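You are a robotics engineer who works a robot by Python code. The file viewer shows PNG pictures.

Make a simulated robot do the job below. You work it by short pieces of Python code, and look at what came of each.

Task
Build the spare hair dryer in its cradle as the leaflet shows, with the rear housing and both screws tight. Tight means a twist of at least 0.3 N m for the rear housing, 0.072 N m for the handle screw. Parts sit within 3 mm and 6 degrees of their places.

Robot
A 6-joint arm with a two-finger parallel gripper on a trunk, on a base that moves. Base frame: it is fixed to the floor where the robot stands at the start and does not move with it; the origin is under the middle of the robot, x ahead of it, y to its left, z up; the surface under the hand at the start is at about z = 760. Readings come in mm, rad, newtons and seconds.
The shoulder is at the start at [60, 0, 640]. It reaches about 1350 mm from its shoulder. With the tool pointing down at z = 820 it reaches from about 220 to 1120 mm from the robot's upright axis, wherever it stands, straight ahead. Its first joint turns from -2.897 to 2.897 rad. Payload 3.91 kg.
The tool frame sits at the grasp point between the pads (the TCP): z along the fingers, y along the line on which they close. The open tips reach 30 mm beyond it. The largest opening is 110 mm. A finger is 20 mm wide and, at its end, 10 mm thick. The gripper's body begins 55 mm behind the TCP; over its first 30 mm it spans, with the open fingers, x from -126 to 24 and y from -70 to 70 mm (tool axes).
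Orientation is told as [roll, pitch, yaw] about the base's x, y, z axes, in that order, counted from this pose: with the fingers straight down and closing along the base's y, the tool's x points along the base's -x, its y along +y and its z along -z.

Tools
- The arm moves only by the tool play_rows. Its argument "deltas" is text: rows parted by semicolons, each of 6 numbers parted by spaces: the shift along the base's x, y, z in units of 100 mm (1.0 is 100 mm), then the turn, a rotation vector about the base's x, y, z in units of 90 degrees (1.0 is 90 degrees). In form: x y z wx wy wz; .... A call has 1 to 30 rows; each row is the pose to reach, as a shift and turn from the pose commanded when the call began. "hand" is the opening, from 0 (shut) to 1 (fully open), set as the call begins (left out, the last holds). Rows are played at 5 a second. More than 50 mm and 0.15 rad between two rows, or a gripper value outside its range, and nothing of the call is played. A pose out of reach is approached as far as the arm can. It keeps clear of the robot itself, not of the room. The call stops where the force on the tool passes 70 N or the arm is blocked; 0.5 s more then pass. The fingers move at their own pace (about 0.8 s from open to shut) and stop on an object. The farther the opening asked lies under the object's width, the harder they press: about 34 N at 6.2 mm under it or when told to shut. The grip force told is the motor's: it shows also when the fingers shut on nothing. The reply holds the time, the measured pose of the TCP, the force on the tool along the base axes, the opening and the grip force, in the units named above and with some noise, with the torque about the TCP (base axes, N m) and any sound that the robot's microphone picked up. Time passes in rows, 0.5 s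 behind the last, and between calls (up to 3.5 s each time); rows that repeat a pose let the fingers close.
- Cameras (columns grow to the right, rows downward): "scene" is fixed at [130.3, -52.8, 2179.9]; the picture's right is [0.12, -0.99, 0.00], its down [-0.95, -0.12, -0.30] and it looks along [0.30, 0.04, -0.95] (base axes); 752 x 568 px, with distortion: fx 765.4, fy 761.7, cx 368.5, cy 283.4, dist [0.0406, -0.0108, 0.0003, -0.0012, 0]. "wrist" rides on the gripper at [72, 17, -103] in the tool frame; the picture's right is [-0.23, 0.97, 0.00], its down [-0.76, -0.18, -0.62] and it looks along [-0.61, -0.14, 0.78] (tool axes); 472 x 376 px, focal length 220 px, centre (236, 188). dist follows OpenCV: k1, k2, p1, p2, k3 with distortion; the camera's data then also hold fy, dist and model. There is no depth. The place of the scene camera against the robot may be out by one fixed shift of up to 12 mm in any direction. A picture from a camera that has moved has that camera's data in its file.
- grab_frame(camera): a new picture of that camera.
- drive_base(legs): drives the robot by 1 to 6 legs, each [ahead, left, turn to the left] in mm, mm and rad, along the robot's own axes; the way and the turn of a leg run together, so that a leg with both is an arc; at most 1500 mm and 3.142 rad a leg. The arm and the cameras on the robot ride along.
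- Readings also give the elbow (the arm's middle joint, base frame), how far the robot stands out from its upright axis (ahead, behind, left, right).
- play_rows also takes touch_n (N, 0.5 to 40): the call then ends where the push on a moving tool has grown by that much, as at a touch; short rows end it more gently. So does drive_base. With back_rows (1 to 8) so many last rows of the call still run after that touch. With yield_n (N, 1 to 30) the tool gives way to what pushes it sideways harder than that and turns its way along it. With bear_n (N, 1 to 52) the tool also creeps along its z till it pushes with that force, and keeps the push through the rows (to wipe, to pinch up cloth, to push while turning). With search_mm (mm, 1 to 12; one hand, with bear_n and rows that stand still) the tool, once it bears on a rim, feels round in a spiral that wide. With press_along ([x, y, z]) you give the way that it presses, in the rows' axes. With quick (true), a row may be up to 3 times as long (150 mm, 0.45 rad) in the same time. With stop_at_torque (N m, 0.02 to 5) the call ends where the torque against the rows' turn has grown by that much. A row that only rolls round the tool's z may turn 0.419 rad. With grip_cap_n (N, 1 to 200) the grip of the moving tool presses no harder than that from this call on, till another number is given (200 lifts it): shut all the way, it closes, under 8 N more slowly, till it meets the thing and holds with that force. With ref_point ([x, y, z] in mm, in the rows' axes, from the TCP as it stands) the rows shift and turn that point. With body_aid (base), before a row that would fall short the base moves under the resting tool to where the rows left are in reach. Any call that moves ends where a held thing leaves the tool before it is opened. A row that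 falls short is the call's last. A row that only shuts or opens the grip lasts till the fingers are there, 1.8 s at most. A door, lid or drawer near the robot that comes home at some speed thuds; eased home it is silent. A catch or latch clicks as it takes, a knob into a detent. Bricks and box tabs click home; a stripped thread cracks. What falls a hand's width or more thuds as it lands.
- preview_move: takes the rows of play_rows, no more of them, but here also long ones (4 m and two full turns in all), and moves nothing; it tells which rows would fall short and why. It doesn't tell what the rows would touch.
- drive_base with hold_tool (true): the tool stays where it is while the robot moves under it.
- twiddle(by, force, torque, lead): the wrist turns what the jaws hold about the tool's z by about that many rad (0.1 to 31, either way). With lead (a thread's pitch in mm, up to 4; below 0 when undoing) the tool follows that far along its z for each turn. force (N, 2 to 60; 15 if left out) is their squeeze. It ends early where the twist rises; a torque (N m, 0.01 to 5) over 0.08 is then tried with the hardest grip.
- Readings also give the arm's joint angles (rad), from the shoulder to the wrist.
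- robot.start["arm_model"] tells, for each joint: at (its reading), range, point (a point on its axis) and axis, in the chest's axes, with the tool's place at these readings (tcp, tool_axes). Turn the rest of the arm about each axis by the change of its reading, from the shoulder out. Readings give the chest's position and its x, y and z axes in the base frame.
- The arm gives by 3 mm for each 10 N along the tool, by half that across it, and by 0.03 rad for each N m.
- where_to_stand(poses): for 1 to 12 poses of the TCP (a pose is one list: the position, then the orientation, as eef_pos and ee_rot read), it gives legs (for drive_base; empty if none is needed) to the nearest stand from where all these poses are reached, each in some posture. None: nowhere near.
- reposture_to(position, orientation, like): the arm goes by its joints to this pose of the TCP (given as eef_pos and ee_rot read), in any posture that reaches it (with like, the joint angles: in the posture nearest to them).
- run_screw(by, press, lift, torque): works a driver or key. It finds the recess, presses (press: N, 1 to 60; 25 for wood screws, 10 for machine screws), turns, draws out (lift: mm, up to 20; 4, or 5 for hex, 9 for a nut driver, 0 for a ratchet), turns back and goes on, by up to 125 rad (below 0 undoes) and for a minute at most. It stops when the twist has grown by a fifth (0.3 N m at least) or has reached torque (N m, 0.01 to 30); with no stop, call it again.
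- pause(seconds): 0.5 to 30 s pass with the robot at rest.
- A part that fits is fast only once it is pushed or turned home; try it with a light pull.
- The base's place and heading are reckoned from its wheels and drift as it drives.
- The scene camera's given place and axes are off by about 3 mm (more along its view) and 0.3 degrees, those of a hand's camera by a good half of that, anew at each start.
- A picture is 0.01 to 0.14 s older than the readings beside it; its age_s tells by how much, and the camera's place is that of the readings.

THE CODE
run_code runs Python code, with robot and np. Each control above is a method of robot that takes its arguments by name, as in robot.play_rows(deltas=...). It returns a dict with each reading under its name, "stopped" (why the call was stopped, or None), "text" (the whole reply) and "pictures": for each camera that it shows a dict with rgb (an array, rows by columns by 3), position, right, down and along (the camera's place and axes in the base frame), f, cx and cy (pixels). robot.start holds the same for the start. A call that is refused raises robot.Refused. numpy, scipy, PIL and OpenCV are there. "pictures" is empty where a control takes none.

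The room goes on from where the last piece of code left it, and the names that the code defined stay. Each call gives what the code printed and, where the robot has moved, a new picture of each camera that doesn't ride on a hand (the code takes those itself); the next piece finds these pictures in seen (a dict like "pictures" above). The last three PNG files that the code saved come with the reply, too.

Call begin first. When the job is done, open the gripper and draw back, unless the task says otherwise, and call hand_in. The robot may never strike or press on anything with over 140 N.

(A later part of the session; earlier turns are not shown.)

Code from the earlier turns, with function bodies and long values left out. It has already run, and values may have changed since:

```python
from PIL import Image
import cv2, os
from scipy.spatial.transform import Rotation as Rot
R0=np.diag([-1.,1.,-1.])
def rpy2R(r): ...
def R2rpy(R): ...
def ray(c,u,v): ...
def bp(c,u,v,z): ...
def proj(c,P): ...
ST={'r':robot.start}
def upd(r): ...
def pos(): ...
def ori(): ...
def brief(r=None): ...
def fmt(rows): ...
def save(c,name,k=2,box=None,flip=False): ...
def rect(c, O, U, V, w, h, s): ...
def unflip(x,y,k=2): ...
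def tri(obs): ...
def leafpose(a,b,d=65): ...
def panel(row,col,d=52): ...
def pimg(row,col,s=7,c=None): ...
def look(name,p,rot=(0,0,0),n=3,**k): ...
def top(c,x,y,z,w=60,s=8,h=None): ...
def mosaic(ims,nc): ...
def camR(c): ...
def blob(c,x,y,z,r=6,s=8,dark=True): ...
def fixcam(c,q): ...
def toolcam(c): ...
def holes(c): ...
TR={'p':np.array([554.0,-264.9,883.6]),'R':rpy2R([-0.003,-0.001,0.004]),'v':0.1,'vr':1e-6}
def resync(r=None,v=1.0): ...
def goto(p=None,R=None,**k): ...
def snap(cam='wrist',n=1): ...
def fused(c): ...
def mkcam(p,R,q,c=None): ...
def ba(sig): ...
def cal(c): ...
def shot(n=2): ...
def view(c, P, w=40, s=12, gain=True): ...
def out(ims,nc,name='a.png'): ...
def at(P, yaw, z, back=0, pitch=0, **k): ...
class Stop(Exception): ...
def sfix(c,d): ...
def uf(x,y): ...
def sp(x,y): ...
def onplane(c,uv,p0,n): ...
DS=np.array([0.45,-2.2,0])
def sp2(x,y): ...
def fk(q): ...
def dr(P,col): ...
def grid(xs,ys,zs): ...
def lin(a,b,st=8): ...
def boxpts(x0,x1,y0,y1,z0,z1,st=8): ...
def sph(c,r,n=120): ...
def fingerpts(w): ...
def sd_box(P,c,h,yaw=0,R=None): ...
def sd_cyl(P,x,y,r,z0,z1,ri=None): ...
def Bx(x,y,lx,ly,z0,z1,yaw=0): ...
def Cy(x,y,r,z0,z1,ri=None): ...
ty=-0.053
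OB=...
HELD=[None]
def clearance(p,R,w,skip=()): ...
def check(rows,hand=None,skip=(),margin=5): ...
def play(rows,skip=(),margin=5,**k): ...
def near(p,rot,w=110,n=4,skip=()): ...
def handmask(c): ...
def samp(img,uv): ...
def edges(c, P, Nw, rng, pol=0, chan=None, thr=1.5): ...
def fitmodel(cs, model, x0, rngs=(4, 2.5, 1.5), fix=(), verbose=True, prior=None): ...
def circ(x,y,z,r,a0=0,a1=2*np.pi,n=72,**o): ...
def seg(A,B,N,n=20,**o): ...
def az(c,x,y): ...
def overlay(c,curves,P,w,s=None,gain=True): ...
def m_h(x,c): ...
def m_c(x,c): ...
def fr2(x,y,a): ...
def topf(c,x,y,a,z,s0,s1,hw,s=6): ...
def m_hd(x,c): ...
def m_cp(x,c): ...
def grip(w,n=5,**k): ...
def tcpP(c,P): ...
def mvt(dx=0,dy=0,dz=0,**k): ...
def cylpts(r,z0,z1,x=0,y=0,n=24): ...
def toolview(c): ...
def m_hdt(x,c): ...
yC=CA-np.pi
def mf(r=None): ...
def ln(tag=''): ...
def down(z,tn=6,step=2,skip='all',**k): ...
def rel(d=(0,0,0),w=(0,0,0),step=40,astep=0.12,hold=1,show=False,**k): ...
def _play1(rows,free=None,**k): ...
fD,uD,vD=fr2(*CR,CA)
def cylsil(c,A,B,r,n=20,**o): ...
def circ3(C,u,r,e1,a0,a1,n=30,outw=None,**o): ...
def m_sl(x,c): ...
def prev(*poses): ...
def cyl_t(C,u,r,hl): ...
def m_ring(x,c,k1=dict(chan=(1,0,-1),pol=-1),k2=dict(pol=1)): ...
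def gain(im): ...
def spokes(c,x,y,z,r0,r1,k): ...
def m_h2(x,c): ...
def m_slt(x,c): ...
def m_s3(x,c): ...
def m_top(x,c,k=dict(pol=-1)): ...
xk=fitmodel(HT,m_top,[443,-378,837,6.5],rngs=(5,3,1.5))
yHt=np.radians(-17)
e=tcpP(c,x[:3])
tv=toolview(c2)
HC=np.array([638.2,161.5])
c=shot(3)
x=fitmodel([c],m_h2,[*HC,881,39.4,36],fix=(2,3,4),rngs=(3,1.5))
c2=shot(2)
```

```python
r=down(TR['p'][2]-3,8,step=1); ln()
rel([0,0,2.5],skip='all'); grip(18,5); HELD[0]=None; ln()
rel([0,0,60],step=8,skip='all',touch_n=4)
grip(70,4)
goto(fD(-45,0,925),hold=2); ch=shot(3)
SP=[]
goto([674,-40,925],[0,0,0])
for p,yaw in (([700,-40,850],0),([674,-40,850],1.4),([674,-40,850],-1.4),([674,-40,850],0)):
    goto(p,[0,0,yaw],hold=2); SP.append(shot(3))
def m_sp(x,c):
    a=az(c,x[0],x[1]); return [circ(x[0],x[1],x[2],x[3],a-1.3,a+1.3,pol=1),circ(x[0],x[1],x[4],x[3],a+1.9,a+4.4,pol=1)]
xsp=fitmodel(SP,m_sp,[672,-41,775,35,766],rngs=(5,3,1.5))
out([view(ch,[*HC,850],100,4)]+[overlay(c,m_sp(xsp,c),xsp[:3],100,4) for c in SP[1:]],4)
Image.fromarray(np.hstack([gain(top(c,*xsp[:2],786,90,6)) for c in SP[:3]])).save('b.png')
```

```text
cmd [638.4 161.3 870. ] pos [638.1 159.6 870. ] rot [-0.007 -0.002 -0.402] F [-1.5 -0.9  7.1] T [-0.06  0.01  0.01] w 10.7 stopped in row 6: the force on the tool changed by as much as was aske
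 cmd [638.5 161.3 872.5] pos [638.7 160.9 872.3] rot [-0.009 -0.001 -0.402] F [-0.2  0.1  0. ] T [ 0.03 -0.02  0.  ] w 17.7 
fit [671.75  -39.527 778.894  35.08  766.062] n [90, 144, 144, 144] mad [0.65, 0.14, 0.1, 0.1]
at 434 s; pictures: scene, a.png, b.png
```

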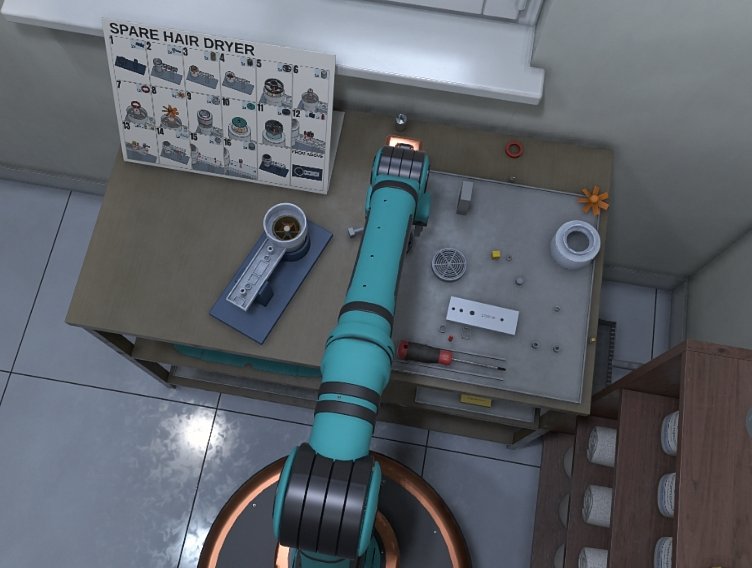

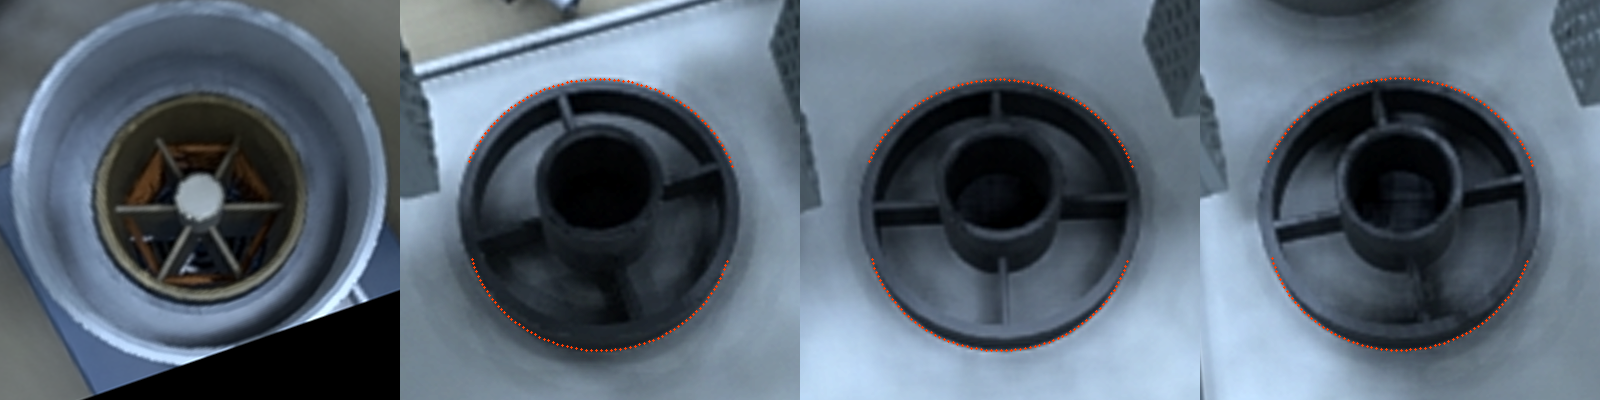

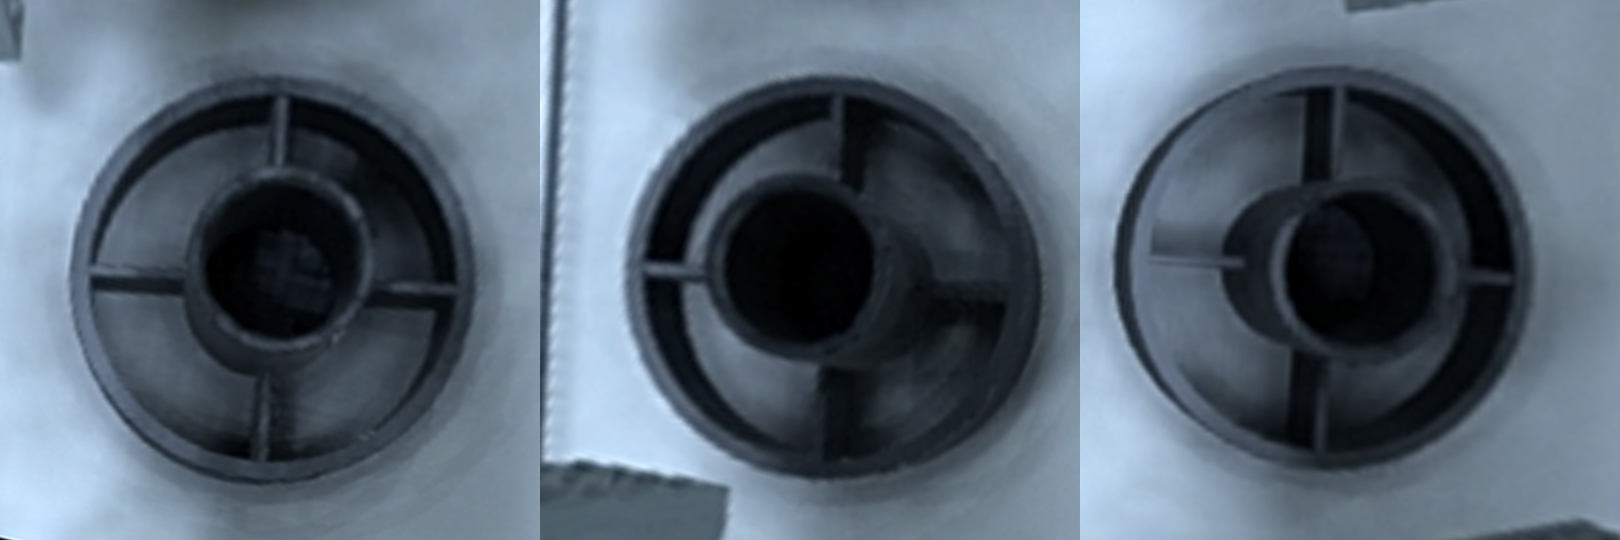

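```python
def level(R,tol=0.0035,n=3,**k):
    if np.shape(R)==(3,): R=rpy2R(R)
    for i in range(n):
        e=Rot.from_matrix(R@ori().T).as_rotvec()
        if np.abs(e).max()<tol: break
        rel(w=e,hold=2,skip='all',free=False)
def servo(model,x,off=(0,0),fix=(2,3),gain=0.8,skip='all',lim=4,rngs=(3,1.5)):
    c=shot(2); xx=fitmodel([c],model,x,fix=fix,rngs=rngs,verbose=False); e=tcpP(c,xx[:3]); print('target in tool',e.round(2),'world',xx[:2].round(1))
    d=e[:2]-np.array(off)
    if np.linalg.norm(d)>lim: raise Stop('servo offset too large')
    if np.linalg.norm(d)>0.5 and gain: mvt(d[0]*gain,d[1]*gain,0,skip=skip,hold=2)
    return c,e
def two(cs,box=(145,50,335,230),k=3,name='a.png'):
    im=np.hstack([gain(c['rgb'][box[1]:box[3],box[0]:box[2]][::-1,::-1]) for c in cs]); Image.fromarray(im).resize((im.shape[1]*k,im.shape[0]*k),Image.BICUBIC).save(name)
goto([*xsp[:2],850],[0,0,-0.053]); grip(42,5)
goto([*xsp[:2],811],touch_n=3,step=4,hold=3,skip=('spider',)); level([0,0,-0.053]); ln()
c,e=servo(m_sp,xsp,fix=(2,3,4))
grip(0,7,grip_cap_n=25); ln()
rel([0,0,20],step=3,skip='all',hold=2,touch_n=6,show=True)
c2=shot(3)
def m_spt(x,c): return [circ(x[0],x[1],x[2],35.08,np.pi-1.3,np.pi+1.3,pol=1),circ(x[0],x[1],x[3],35.08,-1.2,1.4,pol=1)]
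xt=fitmodel([toolview(c2)],m_spt,[0,0,e[2],e[2]+12.8],fix=(2,3),rngs=(3,1.5))
del OB['spider']; HELD[0]=cylpts(35,32,45)
rel([0,0,115],step=25,skip=('tray',))
goto([*HC,946],[0,0,yC],step=30); goto([*HC,932],step=5,hold=2,skip=('housing',)); level([0,0,yC]); ln()
c3=shot(3); two([c,c2,c3])
```

```text
cmd [671.8 -39.5 811.1] pos [671.8 -39.3 811.4] rot [-0.002  0.003 -0.051] F [ 0.2  0.2 -0. ] T [0.   0.01 0.04] w 42.1 
target in tool [-0.01  0.22 31.92] world [671.8 -39.6]
 cmd [671.8 -39.5 811.1] pos [672.1 -39.7 811.8] rot [-0.001 -0.004 -0.05 ] F [-0.   0.2  0. ] T [0.01 0.04 0.  ] w 29.7 
 cmd [671.7 -39.5 831.1] pos [671.2 -39.4 831.4] rot [-0.001 -0.004 -0.05 ] F [ 0.  -0.2 -0.1] T [ 0.02  0.01 -0.01] w 29.7 
fit [ 0.478 -0.088 31.917 44.717] n [92] mad [0.1]
 cmd [638.3 161.4 932. ] pos [640.3 160.8 932.7] rot [-0.004  0.001 -0.413] F [-0.3 -0.  -0.3] T [-0.01  0.02  0.  ] w 29.7
at 451 s; pictures: scene, a.png
```

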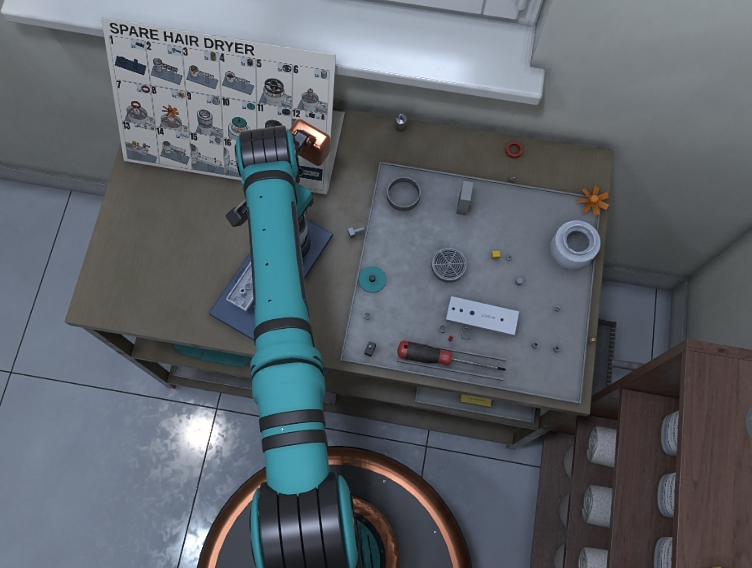

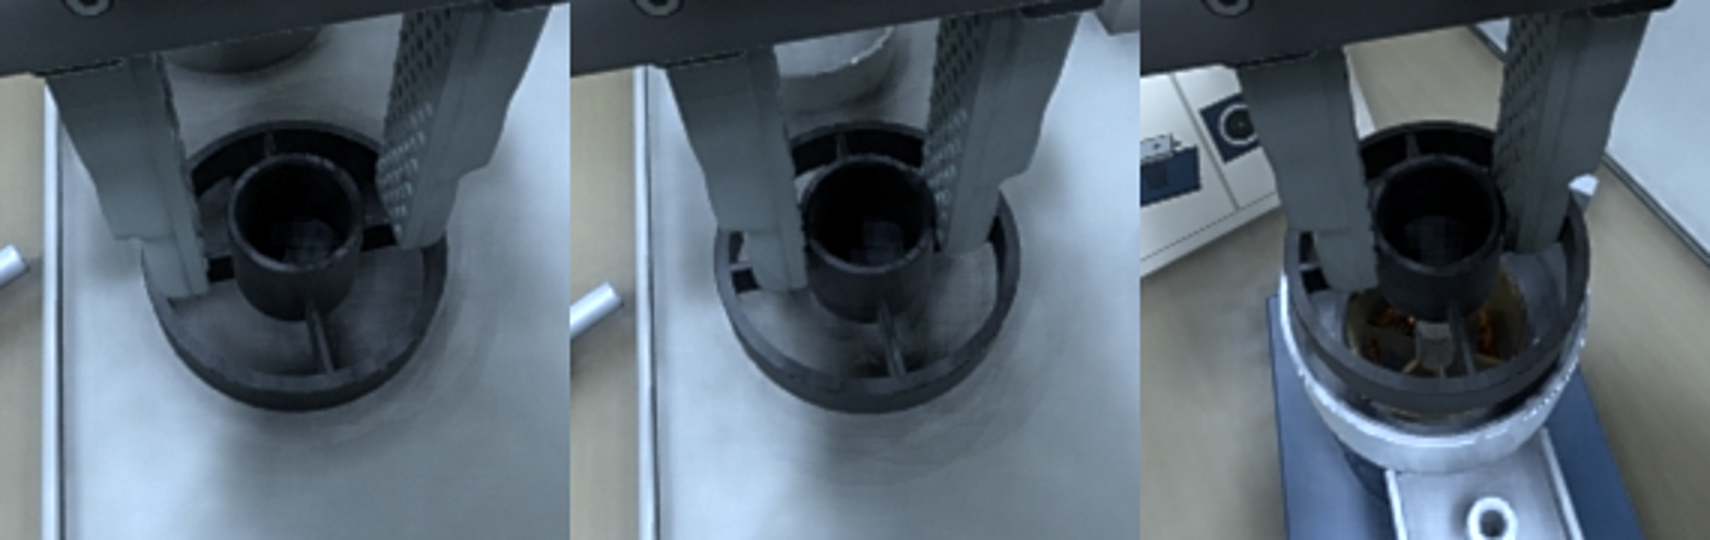

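```python
def m_h3(x,c):
    a=az(c,x[0],x[1]); return [circ(x[0],x[1],x[2],x[4],a+2.3,a+4.2,pol=1),circ(x[0],x[1],x[2],x[3],a+1.5,a+2.0,n=20,pol=-1),circ(x[0],x[1],x[2],x[3],a+4.3,a+4.8,n=20,pol=-1)]
c,e=servo(m_h3,[*HC,881,39.4,36],off=(0.45,-0.1),fix=(2,3,4),gain=0.6)
for z in (921,910,890):
    r=down(z,3.5,step=1.5); ln()
    if r['stopped']: break
```

```text
target in tool [ 2.38  0.48 51.13] world [637.4 161.9]
 cmd [637.6 161.9 921.1] pos [638.3 161.2 921.4] rot [-0.004  0.001 -0.413] F [ 0.5  0.2 -0.1] T [0.   0.03 0.01] w 29.7 
 cmd [637.7 162.  910.1] pos [638.3 162.6 911. ] rot [-0.004  0.001 -0.413] F [-0.  -0.2  0. ] T [-0.01  0.    0.02] w 29.7 
 cmd [637.7 162.  901.7] pos [637.4 161.9 901.7] rot [-0.003  0.003 -0.413] F [0.2 0.7 1.1] T [ 0.04  0.01 -0.03] w 29.7 stopped in row 9: the force on the tool changed by as much as was aske
at 459 s; pictures: scene
```

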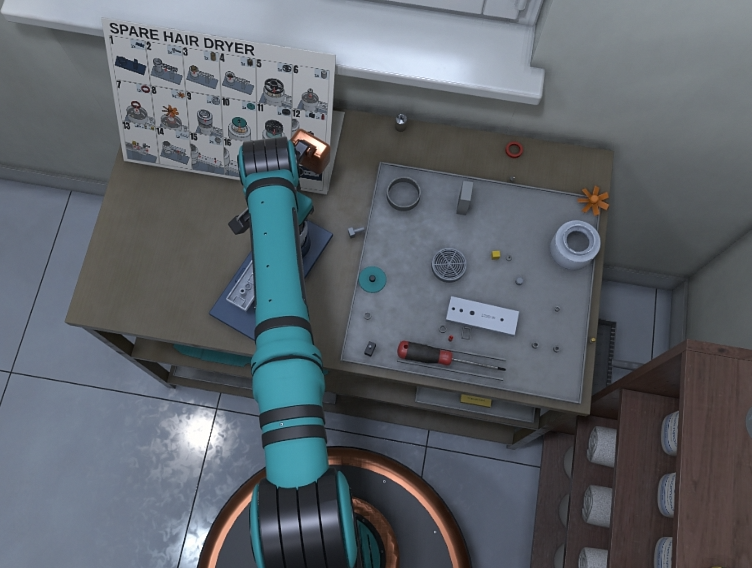

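```python
r=down(TR['p'][2]-6,12,step=1); ln()
grip(38,5); HELD[0]=None; ln()
rel([0,0,35],step=8,skip='all',touch_n=4)
grip(70,4); OB['housing']=Cy(*HC,40,770,886)
MV=[]
for s,yaw in ((-40,yC),(0,yC),(0,yC+1.6),(0,yC-1.4)):
    goto(fD(s,0,932),[0,0,yaw],hold=2); MV.append(shot(3))
def m_hub(x,c):
    a=az(c,x[0],x[1]); return [circ(x[0],x[1],x[2],x[3],a+1.7,a+4.6,n=40,pol=1),circ(x[0],x[1],x[2],x[4],a-1.3,a+1.3,n=40,pol=0)]
xhub=fitmodel(MV,m_hub,[*HC,884,12.5,15],rngs=(3,1.5))
xh3=fitmodel(MV,m_h,[*HC,881,39.4,36],rngs=(2,1.5))
out([overlay(c,m_hub(xhub,c),[*HC,875],100,4) for c in MV],4)
goto([740,-20,960],[0,0,0]); MO=[]
for p,rot in (([830,-22,860],[0,-0.5,0]),([835,-60,860],[0,-0.45,0.5]),([850,-22,850],[0,-0.5,-0.3])):
    print(near(p,rot,70))
```

```text
cmd [637.7 162.  901.7] pos [637.3 162.  901.7] rot [-0.003  0.003 -0.413] F [ 0.6 -1.3  1.4] T [ 0.   -0.02  0.03] w 29.7 stopped in row 7: the force on the tool changed by as much as was aske
 cmd [637.7 162.  901.7] pos [637.3 161.5 901.4] rot [-0.004  0.003 -0.413] F [-0.2 -0.1  0.3] T [0.02 0.01 0.01] w 38.3 
fit [637.047 162.168 884.073  13.18   14.565] n [80, 69, 64, 72] mad [0.25, 0.42, 0.6, 0.24]
fit [637.721 161.807 881.348  38.933  35.871] n [144, 131, 135, 139] mad [0.2, 0.31, 0.57, 0.19]
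[('sill', -5.0, [-126, -40, -55]), ('wall', 50.2, [-126, -40, -55]), ('leaflet', 56.6, [-25, 70, -55]), ('hnest', 58.7, [10, -35, 30])]
[('sill', -15.3, [-126, -40, -55]), ('wall', 32.2, [-126, -40, -55]), ('hnest', 53.4, [10, 45, 30]), ('tray', 62.6, [10, 35, 30])]
[('sill', -13.6, [-115, 40, -65]), ('wall', 25.0, [-126, 40, -55]), ('leaflet', 43.3, [25, 70, -65]), ('motor', 47.9, [-10, 35, 30])]
at 481 s; pictures: scene, a.png
```

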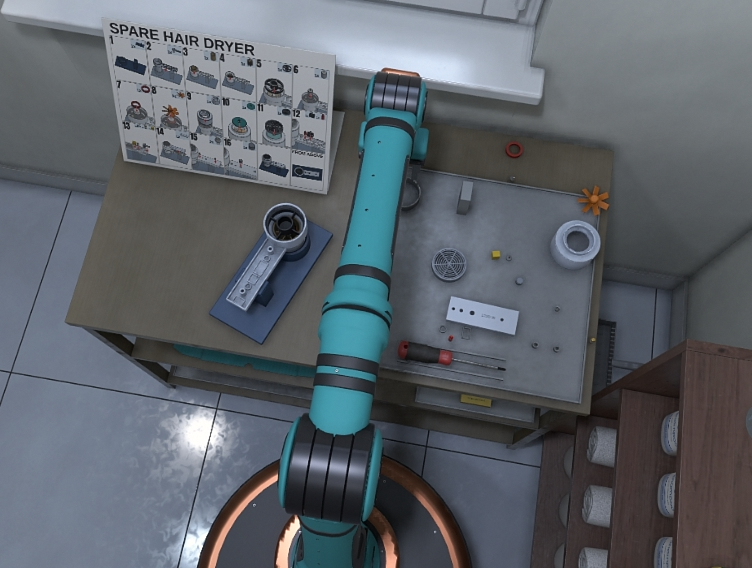

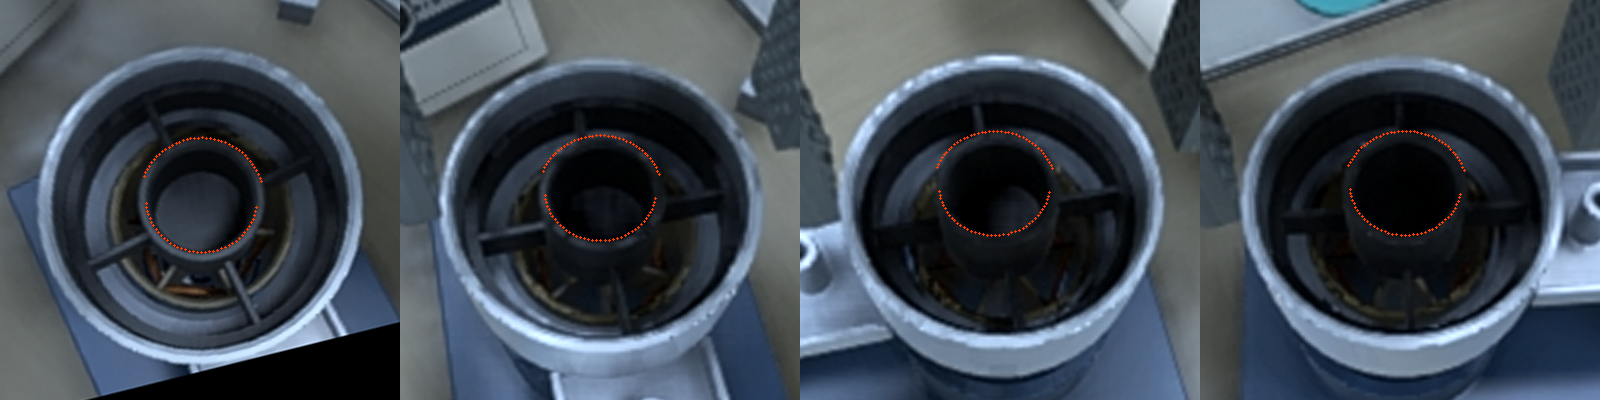

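```python
HC=np.array([637.7,161.8])
goto([620,-60,1150],[0,0,0],step=40)
Rs=Rot.from_euler('x',-np.pi/2*0.97).as_matrix()@R0
prev((np.array([600,-150,1250.]),Rs))
goto([600,-150,1250],Rs,step=30,astep=0.1,hold=2)
sc=sfix(snap('scene',4),DS); print(ST['r']['joint angles'])
Rt=ori(); p=pos()
def prof(sc,y0,s=4):
    im=rect(sc,p+Rt@np.array([-160,y0,-290]),Rt[:,0],Rt[:,2],300,340,s)
    for k in range(-150,140,25): cv2.line(im,((k+160)*s,0),((k+160)*s,im.shape[0]),(255,255,0) if k else (255,0,0),1) if k%50==0 else None; cv2.putText(im,str(k),((k+160)*s+2,12),0,0.4,(255,255,0),1)
    for k in range(-250,50,50): cv2.line(im,(0,(k+290)*s),(im.shape[1],(k+290)*s),(255,255,0),1); cv2.putText(im,str(k),(2,(k+290)*s-2),0,0.4,(255,255,0),1)
    return im
Image.fromarray(prof(sc,0,3)).save('a.png'); print(Rt.T@(sc['position']-p))
```

```text
every row is in reach
[-0.101, -0.091, 0.0, 1.698, -1.517, 1.672, 0.044]
[ 469.618 -926.076 -139.337]
at 487 s; pictures: scene, a.png
```

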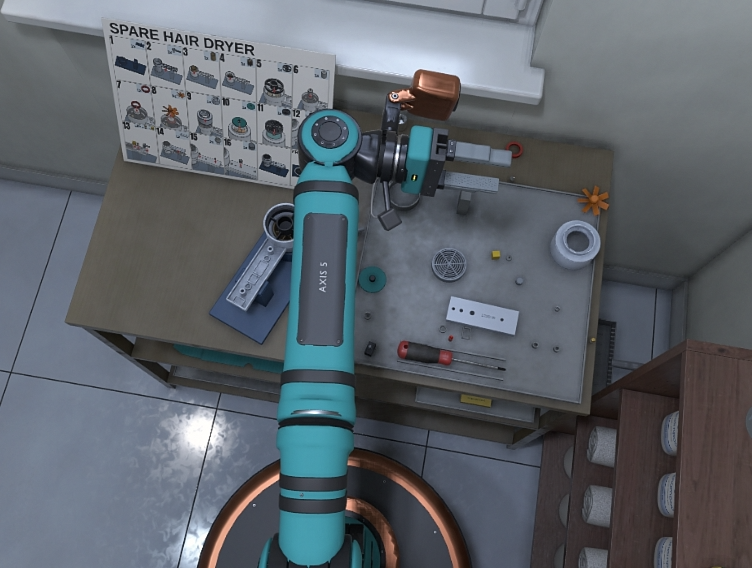

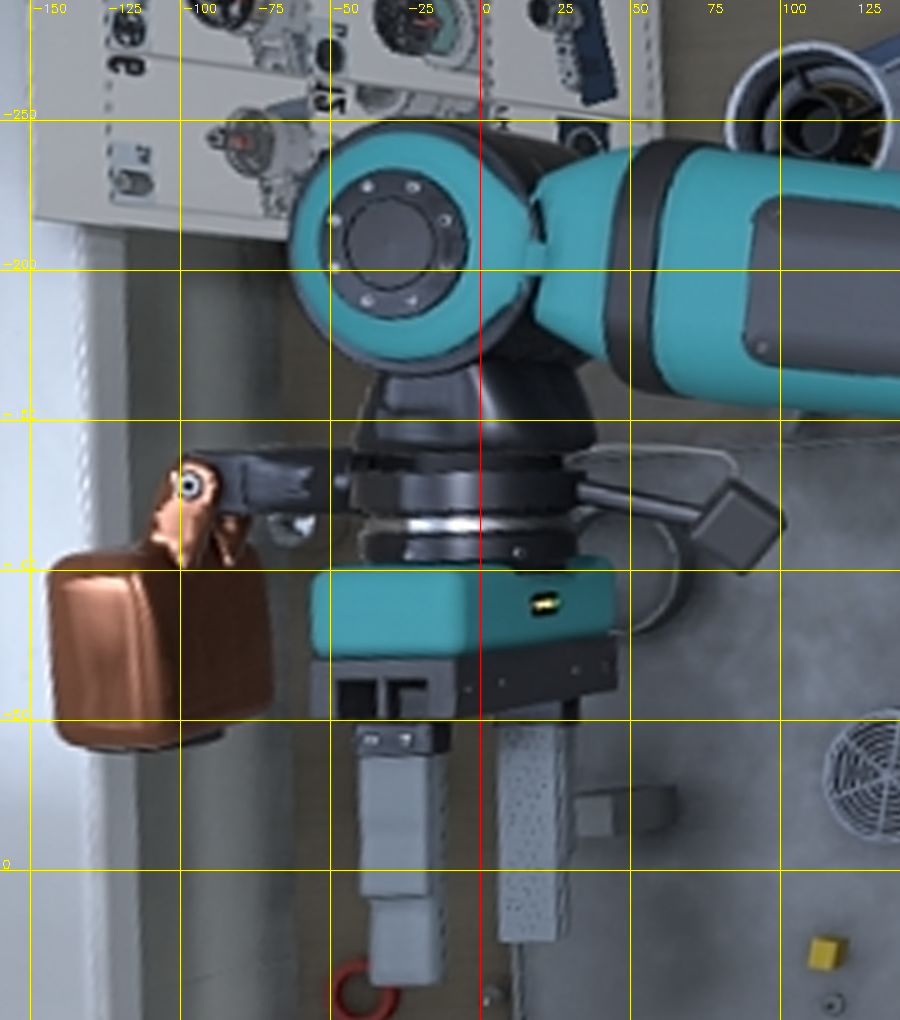

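```python
BODY=np.vstack([boxpts(-25,25,-66,66,-102,-55,8),boxpts(-127,-82,-37,37,-107,-42,7),boxpts(-113,-84,-16,16,-142,-107,9),boxpts(-84,-35,-13,13,-142,-116,9),cylpts(40,-170,-102),sph([80,19,-113],19,80),boxpts(35,85,5,25,-143,-118,9),sph([0,0,-205],62,300)])
goto([620,-60,1150],[0,0,0],step=30,astep=0.1)
def search(G,yaws,pitches,depths,w,skip):
    o=[]
    for yw in yaws:
        for pt in pitches:
            R=rpy2R([0,pt,yw])
            for d in depths:
                p=np.array(G)-R[:,2]*d; n=near(p,R,w,2,skip); o.append((n[0][1],round(yw,2),round(pt,2),d,n))
    return sorted(o,key=lambda a:-a[0])
OB['motor']=Cy(931.6,-22.4,11,760,808)
for o in search([931.6,-22.4,785],np.arange(-1.4,1.4,0.1),-np.arange(0.3,1.2,0.05),(20,),36,('motor',))[:8]: print(o)
for o in search([931.6,-22.4,785],np.r_[np.arange(1.8,3.2,0.1),np.arange(-3.1,-1.8,0.1)],np.arange(0.3,1.2,0.05),(20,),36,('motor',))[:8]: print(o)
```

```text
(1.4, np.float64(-0.3), np.float64(-1.05), 20, [('sill', 1.4, [-127, 29, -85]), ('table', 3.0, [97, 21, -105])])
(1.2, np.float64(-0.2), np.float64(-1.05), 20, [('tray', 1.2, [87, 13, -96]), ('sill', 2.3, [-127, 37, -85])])
(0.2, np.float64(-0.1), np.float64(-1.0), 20, [('sill', 0.2, [-127, -7, -85]), ('tray', 4.9, [97, 21, -105])])
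(-0.2, np.float64(-0.2), np.float64(-1.0), 20, [('sill', -0.2, [-127, 37, -92]), ('tray', 5.9, [94, 12, -102])])
(-0.9, np.float64(-0.4), np.float64(-1.05), 20, [('sill', -0.9, [-127, 37, -92]), ('table', 3.0, [97, 21, -105])])
(-2.2, np.float64(-0.5), np.float64(-1.05), 20, [('sill', -2.2, [-127, 29, -92]), ('table', 3.0, [97, 21, -105])])
(-2.8, np.float64(0.0), np.float64(-1.0), 20, [('hnest', -2.8, [92, 6, -106]), ('sill', 0.2, [-127, -37, -85])])
(-3.0, np.float64(-0.1), np.float64(-1.05), 20, [('tray', -3.0, [97, 21, -105]), ('table', 3.0, [97, 21, -105])])
(-5.3, np.float64(2.5), np.float64(0.65), 20, [('sill', -5.3, [97, 13, -118]), ('table', -2.5, [-127, -37, -42])])
(-5.3, np.float64(2.6), np.float64(0.65), 20, [('sill', -5.3, [97, 13, -118]), ('tray', -4.0, [-119, 37, -42])])
(-7.5, np.float64(2.5), np.float64(0.6), 20, [('sill', -7.5, [94, 17, -125]), ('leaflet', -1.1, [-127, -29, -107])])
(-7.5, np.float64(2.7), np.float64(0.65), 20, [('tray', -7.5, [-127, 29, -42]), ('sill', -5.4, [92, 8, -122])])
(-7.5, np.float64(2.8), np.float64(0.65), 20, [('tray', -7.5, [-127, 14, -42]), ('sill', -5.7, [92, 8, -122])])
(-7.6, np.float64(2.4), np.float64(0.6), 20, [('leaflet', -7.6, [-17, -56, -186]), ('sill', -6.4, [94, 17, -125])])
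(-8.8, np.float64(2.6), np.float64(0.6), 20, [('sill', -8.8, [94, 17, -125]), ('tray', -0.7, [-127, 37, -42])])
(-9.0, np.float64(2.9), np.float64(0.65), 20, [('hnest', -9.0, [-127, 37, -56]), ('tray', -7.5, [-127, 0, -42])])
at 491 s; pictures: scene
```

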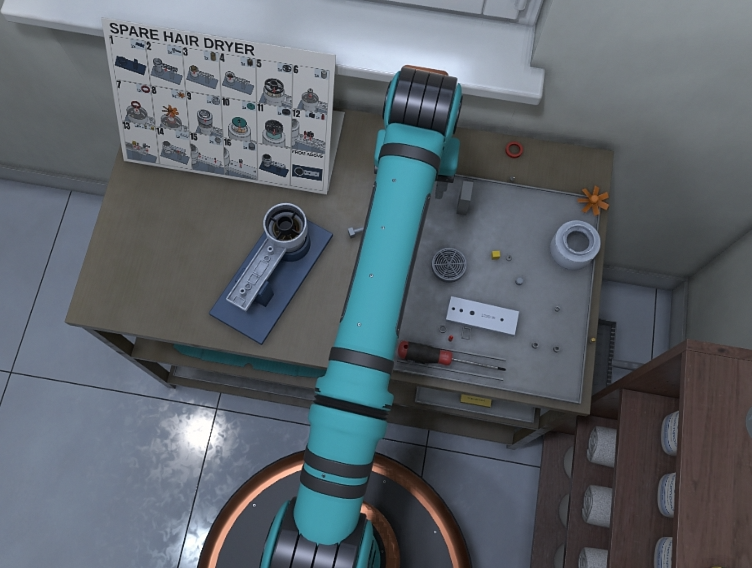

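```python
def Rlean(phi,yaw=-np.pi/2-0.05,hd=-0.05):
    return Rot.from_rotvec(-phi*np.array([-np.sin(hd),np.cos(hd),0])).as_matrix()@rpy2R([0,0,yaw])
for phi in (20,25,30,35):
    R=Rlean(np.radians(phi)); p=np.array([931.6,-22.4,789])-R[:,2]*22
    print(phi,p,near(p,R,36,4,('motor',)))
Rm=Rlean(np.radians(30))
goto([720,-40,960],[0,0,-1.62]); goto([790,-30,900],Rm); grip(60,4)
MO=[]
for p in ([880,-60,850],[885,-20,848],[885,10,848]):
    print(near(p,Rm,60,3))
    goto(p,Rm,hold=2,touch_n=4,margin=10); MO.append(shot(3))
out([view(c,[931.6,-22.4,785],70,7) for c in MO],3)
```

```text
20 [924.085 -22.024 809.673] [('sill', -2.2, [0, 40, -136]), ('wall', -0.9, [-25, 66, -55]), ('table', 11.9, [-10, -28, 30]), ('leaflet', 33.1, [92, 8, -122])]
25 [922.314 -21.935 808.939] [('wall', 6.1, [-10, 28, 30]), ('table', 9.9, [-10, -28, 30]), ('sill', 10.0, [0, 40, -127]), ('leaflet', 28.1, [97, 13, -118])]
30 [920.614 -21.85  808.053] [('wall', 6.6, [-10, 28, 30]), ('table', 8.1, [-10, -28, 30]), ('sill', 19.6, [-25, 66, -102]), ('leaflet', 24.4, [97, 13, -118])]
35 [918.997 -21.769 807.021] [('table', 6.4, [-10, -28, 30]), ('wall', 7.3, [-10, 28, 30]), ('sill', 20.6, [-25, 66, -102]), ('leaflet', 22.6, [98, 19, -115])]
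[('sill', 9.2, [25, 66, -73]), ('wall', 34.7, [-10, 40, 30]), ('motor', 37.1, [10, 30, 30])]
Traceback (most recent call last):
  File "code55", line 12, in <module>
    goto(p,Rm,hold=2,touch_n=4,margin=10); MO.append(shot(3))
    ~~~~^^^^^^^^^^^^^^^^^^^^^^^^^^^^^^^^^
  File "code16", line 32, in goto
    return rel(d,w,**k)
  File "code30", line 16, in rel
    r=play(rows,**k)
  File "code23", line 59, in play
    if bad: raise Stop('would collide: %s'%bad)
            ^^^^^^^^^^^^^^^^^^^^^^^^^^^^^^^^^^^
Stop: would collide: {'sill': (np.float64(9.2), array([ 25.,  66., -74.]), array([880., -60., 850.]))}
at 498 s; pictures: scene
```

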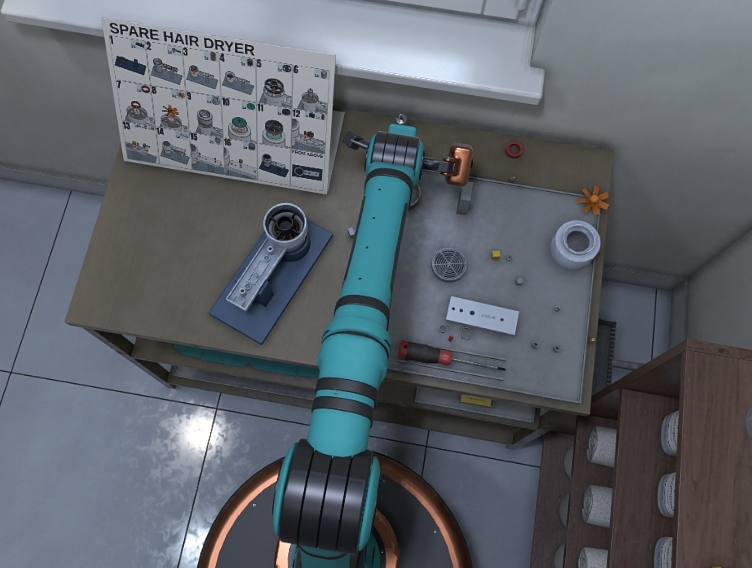

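```python
MO=[]
Rm=Rlean(np.radians(38))
goto([800,-30,880],Rm)
for p in ([865,-60,840],[870,-20,835],[865,0,838]):
    print(near(p,Rm,60,3))
    goto(p,Rm,hold=2,touch_n=4,margin=10); MO.append(shot(3))
for phi in (34,38,42):
    R=Rlean(np.radians(phi)); p=np.array([931.6,-22.4,789])-R[:,2]*22
    print(phi,[near(p-R[:,2]*d,R,40,1,('motor',))[0][:2] for d in (0,15,30,45,60)])
out([view(c,[931.6,-22.4,785],70,7) for c in MO],3)
```

```text
[('hpost', 26.9, [-119, -37, -42]), ('tray', 28.3, [10, -40, 30]), ('table', 31.7, [-10, -40, 30])]
[('motor', 23.5, [2, 30, 30]), ('tray', 25.3, [10, -40, 30]), ('table', 26.7, [-10, -40, 30])]
[('leaflet', 21.2, [87, 27, -97]), ('tray', 25.2, [10, -40, 30]), ('motor', 29.6, [-10, 30, 30])]
34 [('wall', 5.5), ('sill', 8.3), ('sill', 6.5), ('sill', 7.3), ('sill', 6.9)]
38 [('table', 4.2), ('wall', 15.5), ('sill', 16.7), ('sill', 16.5), ('sill', 16.5)]
42 [('table', 3.0), ('table', 14.1), ('leaflet', 21.8), ('leaflet', 24.9), ('sill', 26.2)]
at 507 s; pictures: scene, a.png
```

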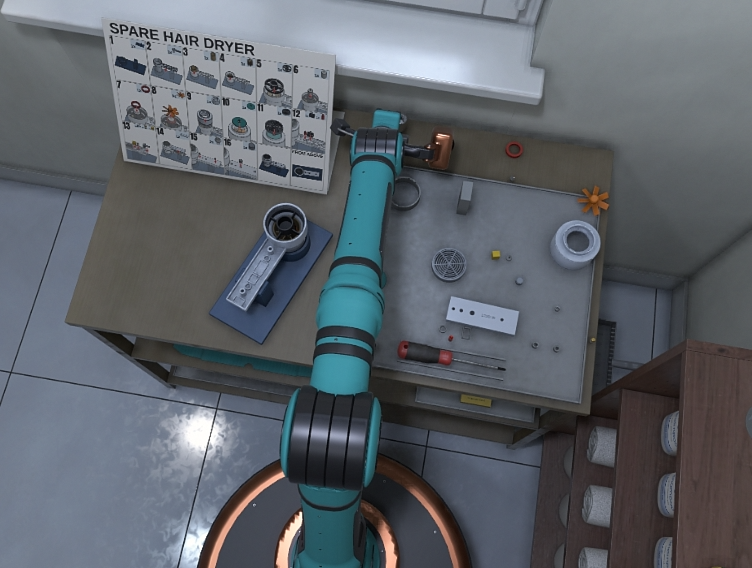

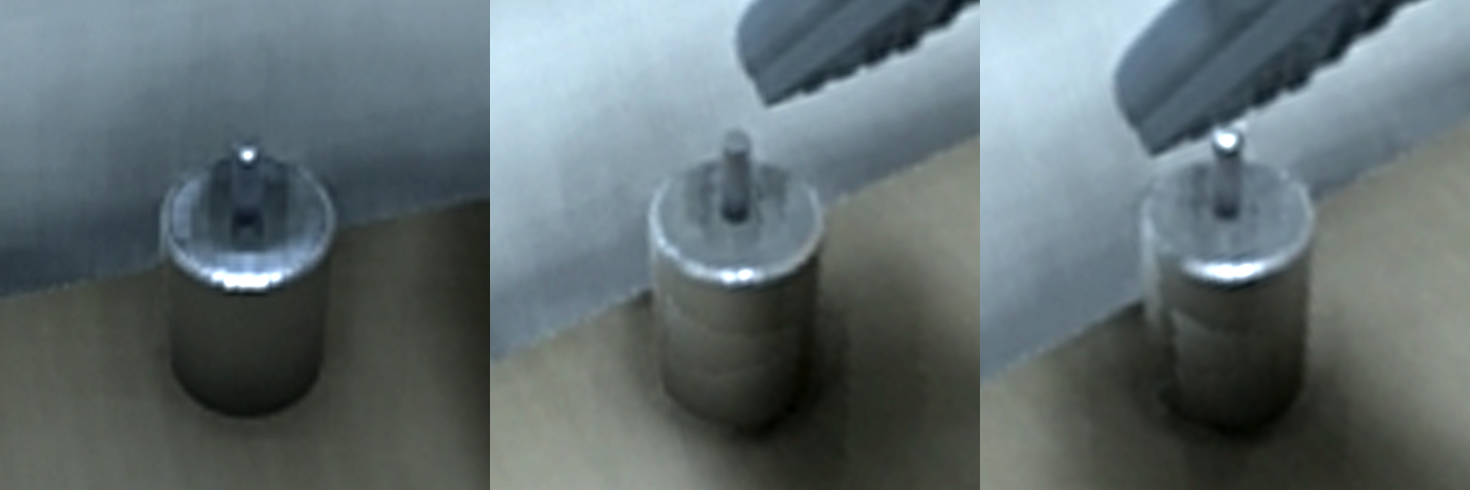

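```python
def vp(c,P,w,s,x,y):
    P=np.array(P,float); d=P-c['position']; d/=np.linalg.norm(d); r=np.cross(d,[0,0,1.])
    if np.linalg.norm(r)<0.05: r=-np.array(c['right'])
    r/=np.linalg.norm(r); dn=np.cross(d,r)
    x=x%int(w*s); y=y%int(w*s)
    return proj(c,P+r*(x/s-w/2)+dn*(y/s-w/2))[0]
def trv(cs,P,w,s,pts): return tri([(c,vp(c,P,w,s,*xy)) for c,xy in zip(cs,pts) if xy is not None])
Pm=[931.6,-22.4,785]
print(*trv(MO,Pm,70,7,[(247,149),(737,139),(1229,135)])); print(*trv(MO,Pm,70,7,[(246,218),(736,213),(1227,211)]))
def m_mo(x,c):
    a=az(c,x[0],x[1]); return [circ(x[0],x[1],760.3,x[2],a+1.9,a+4.4,n=30,pol=1)]+cylsil(c,[x[0],x[1],762],[x[0],x[1],790],x[2],pol=0)
xm=fitmodel(MO,m_mo,[931.6,-22.4,11.7],rngs=(3,1.5))
out([overlay(c,m_mo(xm,c),Pm,70,5) for c in MO],3)
```

```text
[930.851 -22.369 805.902] [array([ 0.2, -0.1]), array([-0.2,  0.2]), array([-0. , -0.1])]
[931.015 -22.281 791.97 ] [array([ 0.3, -0.1]), array([-0.1,  0.1]), array([-0.1, -0. ])]
fit [930.283 -21.746  12.15 ] n [61, 54, 58] mad [0.49, 0.33, 0.21]
at 507 s; pictures: a.png
```

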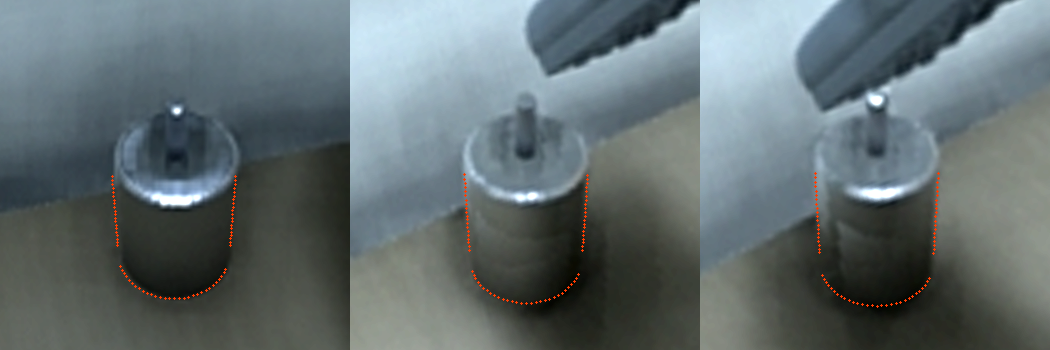

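```python
M=np.array([930.7,-22.1]); OB['motor']=Cy(*M,12,760,792); OB['mshaft']=Cy(*M,2,760,806)
OB['trim']=Bx(830.5,-210,4,455,760,771,ty)
Rm=Rlean(np.radians(25)); hd=np.array([np.cos(-0.05),np.sin(-0.05),0])
pm=np.r_[M,792]-11.5*hd+[0,0,14.5]
side=-Rm[:,0]*42
print(near(pm,Rm,39,6)); print(near(pm+side,Rm,39,4))
grip(39,4)
goto([850,-64,835],Rm,touch_n=4)
goto([875,-64,818],Rm,touch_n=4)
goto(pm+side,Rm,touch_n=3,step=8,hold=2,margin=4); level(Rm); ln()
c=shot(3); x=fitmodel([c],m_mo,[*M,12],fix=(2,),rngs=(3,1.5)); print(tcpP(c,[*x[:2],792]), Rm.T@(np.r_[M,792]-pm-side))
two([c],(100,20,380,230))
```

```text
[('motor', 4.6, [2, 19, 22]), ('table', 6.8, [-10, -29, 30]), ('mshaft', 7.7, [2, 19, 6]), ('wall', 7.9, [-10, 29, 30]), ('sill', 13.4, [0, 40, -136]), ('leaflet', 27.1, [97, 13, -118])]
[('table', 6.8, [-10, -29, 30]), ('wall', 7.7, [-10, 29, 30]), ('sill', 13.5, [0, 40, -136]), ('motor', 23.7, [10, 19, 22])]
 cmd [917.2 -63.4 806.5] pos [917.9 -63.2 806.7] rot [ 0.437  0.    -1.623] F [ 0.3 -0.2  0.2] T [ 0.02  0.   -0.03] w 38.9 
fit [929.564 -21.535  12.   ] n [67] mad [0.09]
[42.402  2.75  17.408] [42.     4.295 18.002]
at 515 s; pictures: scene, a.png
```

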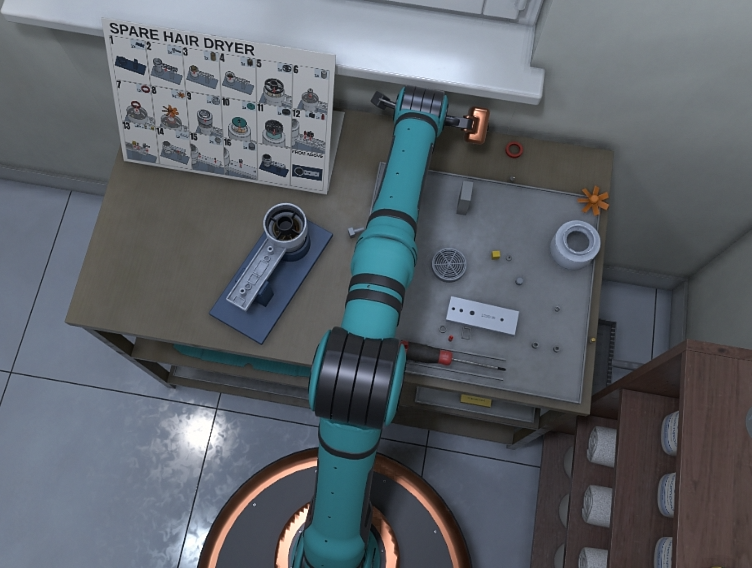

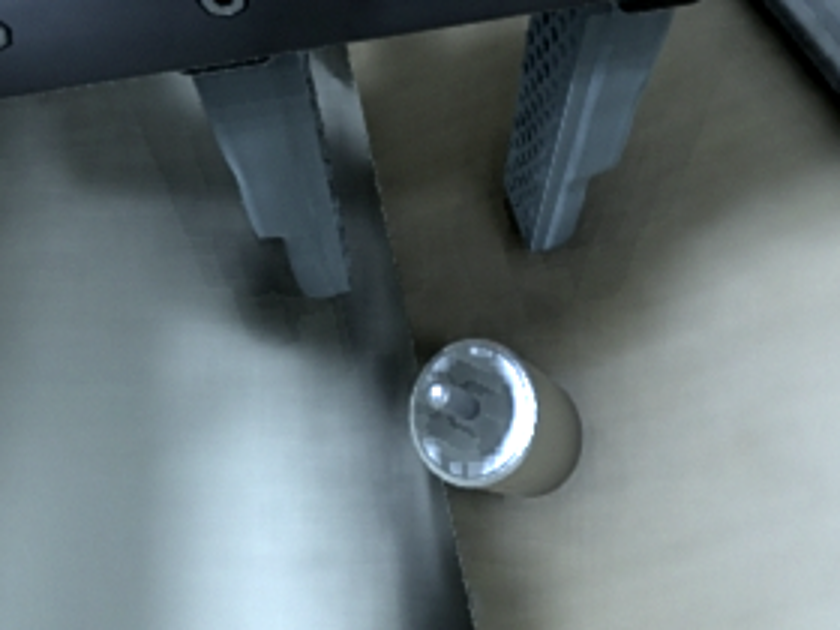

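```python
rel(-hd*1.3,skip='all')
mvt(42.4,0,0,step=4,touch_n=3,hold=2,margin=2,show=True)
c=shot(2)
grip(0,9,grip_cap_n=14); ln()
c2=shot(2)
two([c,c2],(160,80,320,220),4)
```

```text
cmd [917.9 -20.8 806.7] pos [916.6 -19.3 807.8] rot [ 0.437  0.    -1.623] F [ 0.1 -0.2 -0.1] T [0.03 0.   0.01] w 38.9 
 cmd [917.9 -20.8 806.7] pos [917.7 -19.9 807.3] rot [ 0.434  0.002 -1.623] F [-0.9  0.2  2.6] T [-0.01  0.07  0.04] w 27.7
at 522 s; pictures: scene, a.png
```

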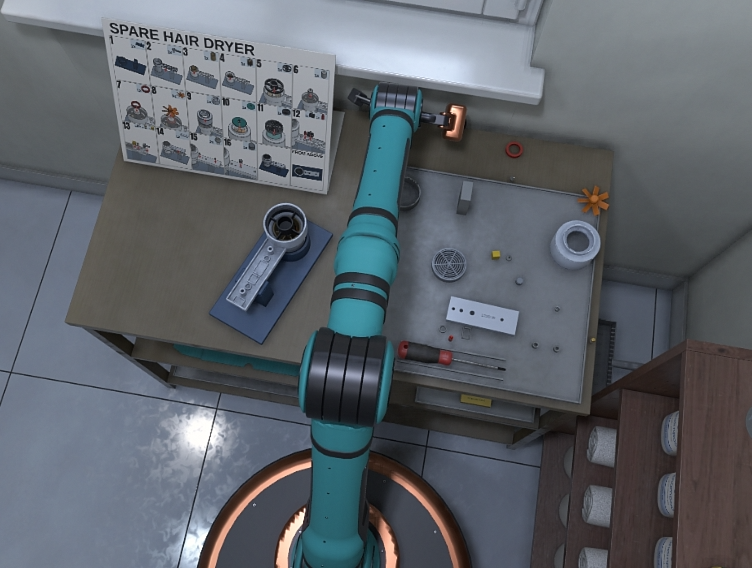

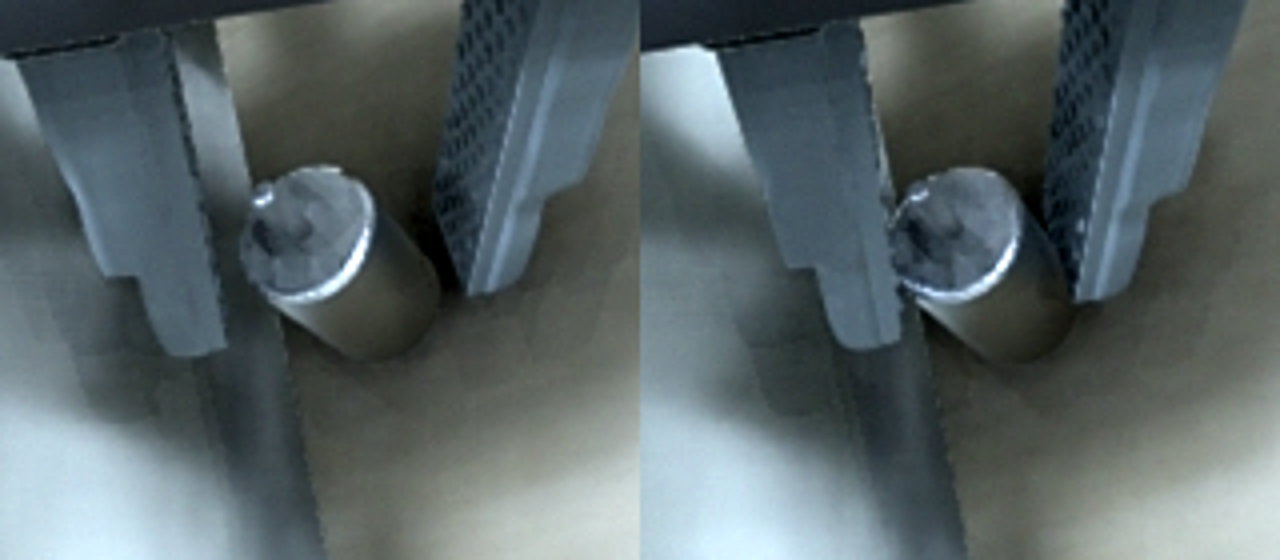

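```python
del OB['motor'],OB['mshaft']
rel([0,0,5],step=1,skip='all',hold=3,show=True); c=shot(2)
rel(-hd*55,step=5,touch_n=4,hold=2,margin=3,show=True); c2=shot(2)
two([c,c2],(160,80,320,220),4)
```

```text
cmd [917.9 -20.8 811.7] pos [918.  -20.6 811.9] rot [ 0.438  0.003 -1.622] F [-0.2  0.3  0.1] T [0.03 0.03 0.04] w 24.3 
 cmd [863.  -18.  811.8] pos [863.  -17.8 812.2] rot [ 0.441  0.003 -1.623] F [-0.  -0.2  0.8] T [ 0.01 -0.07 -0.02] w 22.8
at 526 s; pictures: scene, a.png
```

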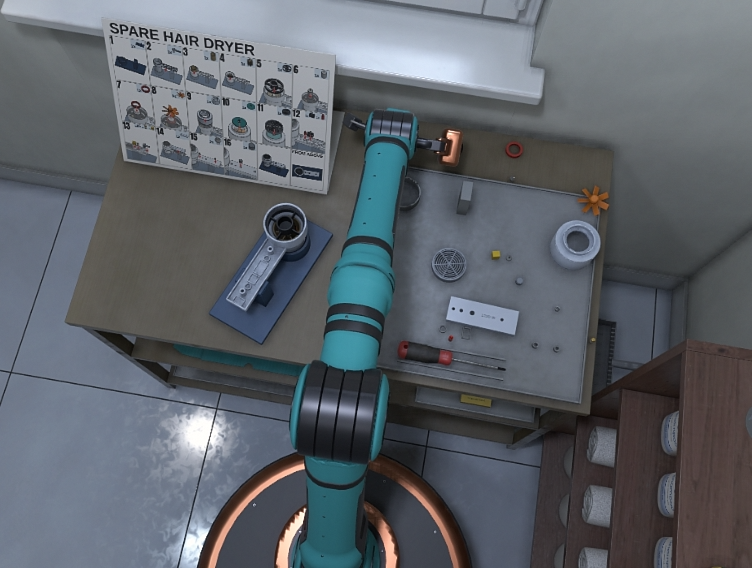

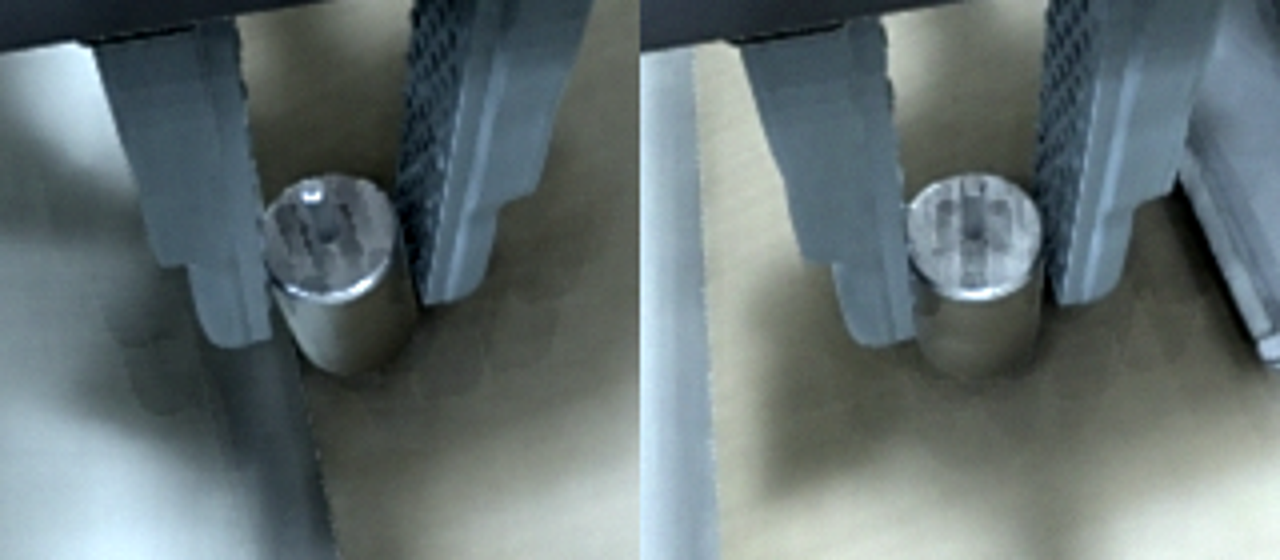

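```python
rel([0,0,8],step=2,skip='all'); grip(0,3,grip_cap_n=22)
HELD[0]=cylpts(12,18,51)
rel([-8,0,28],step=6,touch_n=4,skip=('table','tray','trim'))
goto([760,-40,870],step=15); goto([680,-50,860],[0,0,-1.0],step=20,astep=0.08)
goto([680,-50,832],[0,0,yC],step=15,astep=0.08,hold=2); level([0,0,yC]); ln()
c=shot(3); tv=toolview(c)
def m_mot(x,c):
    return [circ(x[0],x[1],x[2],11.9,np.pi-0.9,np.pi+0.9,n=20,pol=-1),circ(x[3],x[4],x[2]+32,12,-0.9,1.1,n=20,pol=1)]
xt=fitmodel([tv],m_mot,[0,0,18,0,0],fix=(2,),rngs=(3,1.5))
im=cv2.resize(gain(c['rgb'][110:200,190:280]),None,fx=8,fy=8,interpolation=cv2.INTER_CUBIC)
for cv in m_mot(xt,tv)+[(np.array([[0,0,z] for z in (4,18,50)],float),)]:
    for u,v in (proj(tv,cv[0])+.5-[190,110])*8: cv2.circle(im,(int(u),int(v)),2,(255,60,0),-1)
Image.fromarray(im[::-1,::-1]).save('a.png')
```

```text
cmd [680.1 -50.1 831.9] pos [678.2 -50.1 830.6] rot [ 0.002  0.003 -0.409] F [ 0.2  0.1 -1. ] T [ 0.02 -0.05  0.  ] w 22.8 
fit [ 1.018  0.079 18.     1.449 -1.278] n [31] mad [0.29]
at 538 s; pictures: scene, a.png
```

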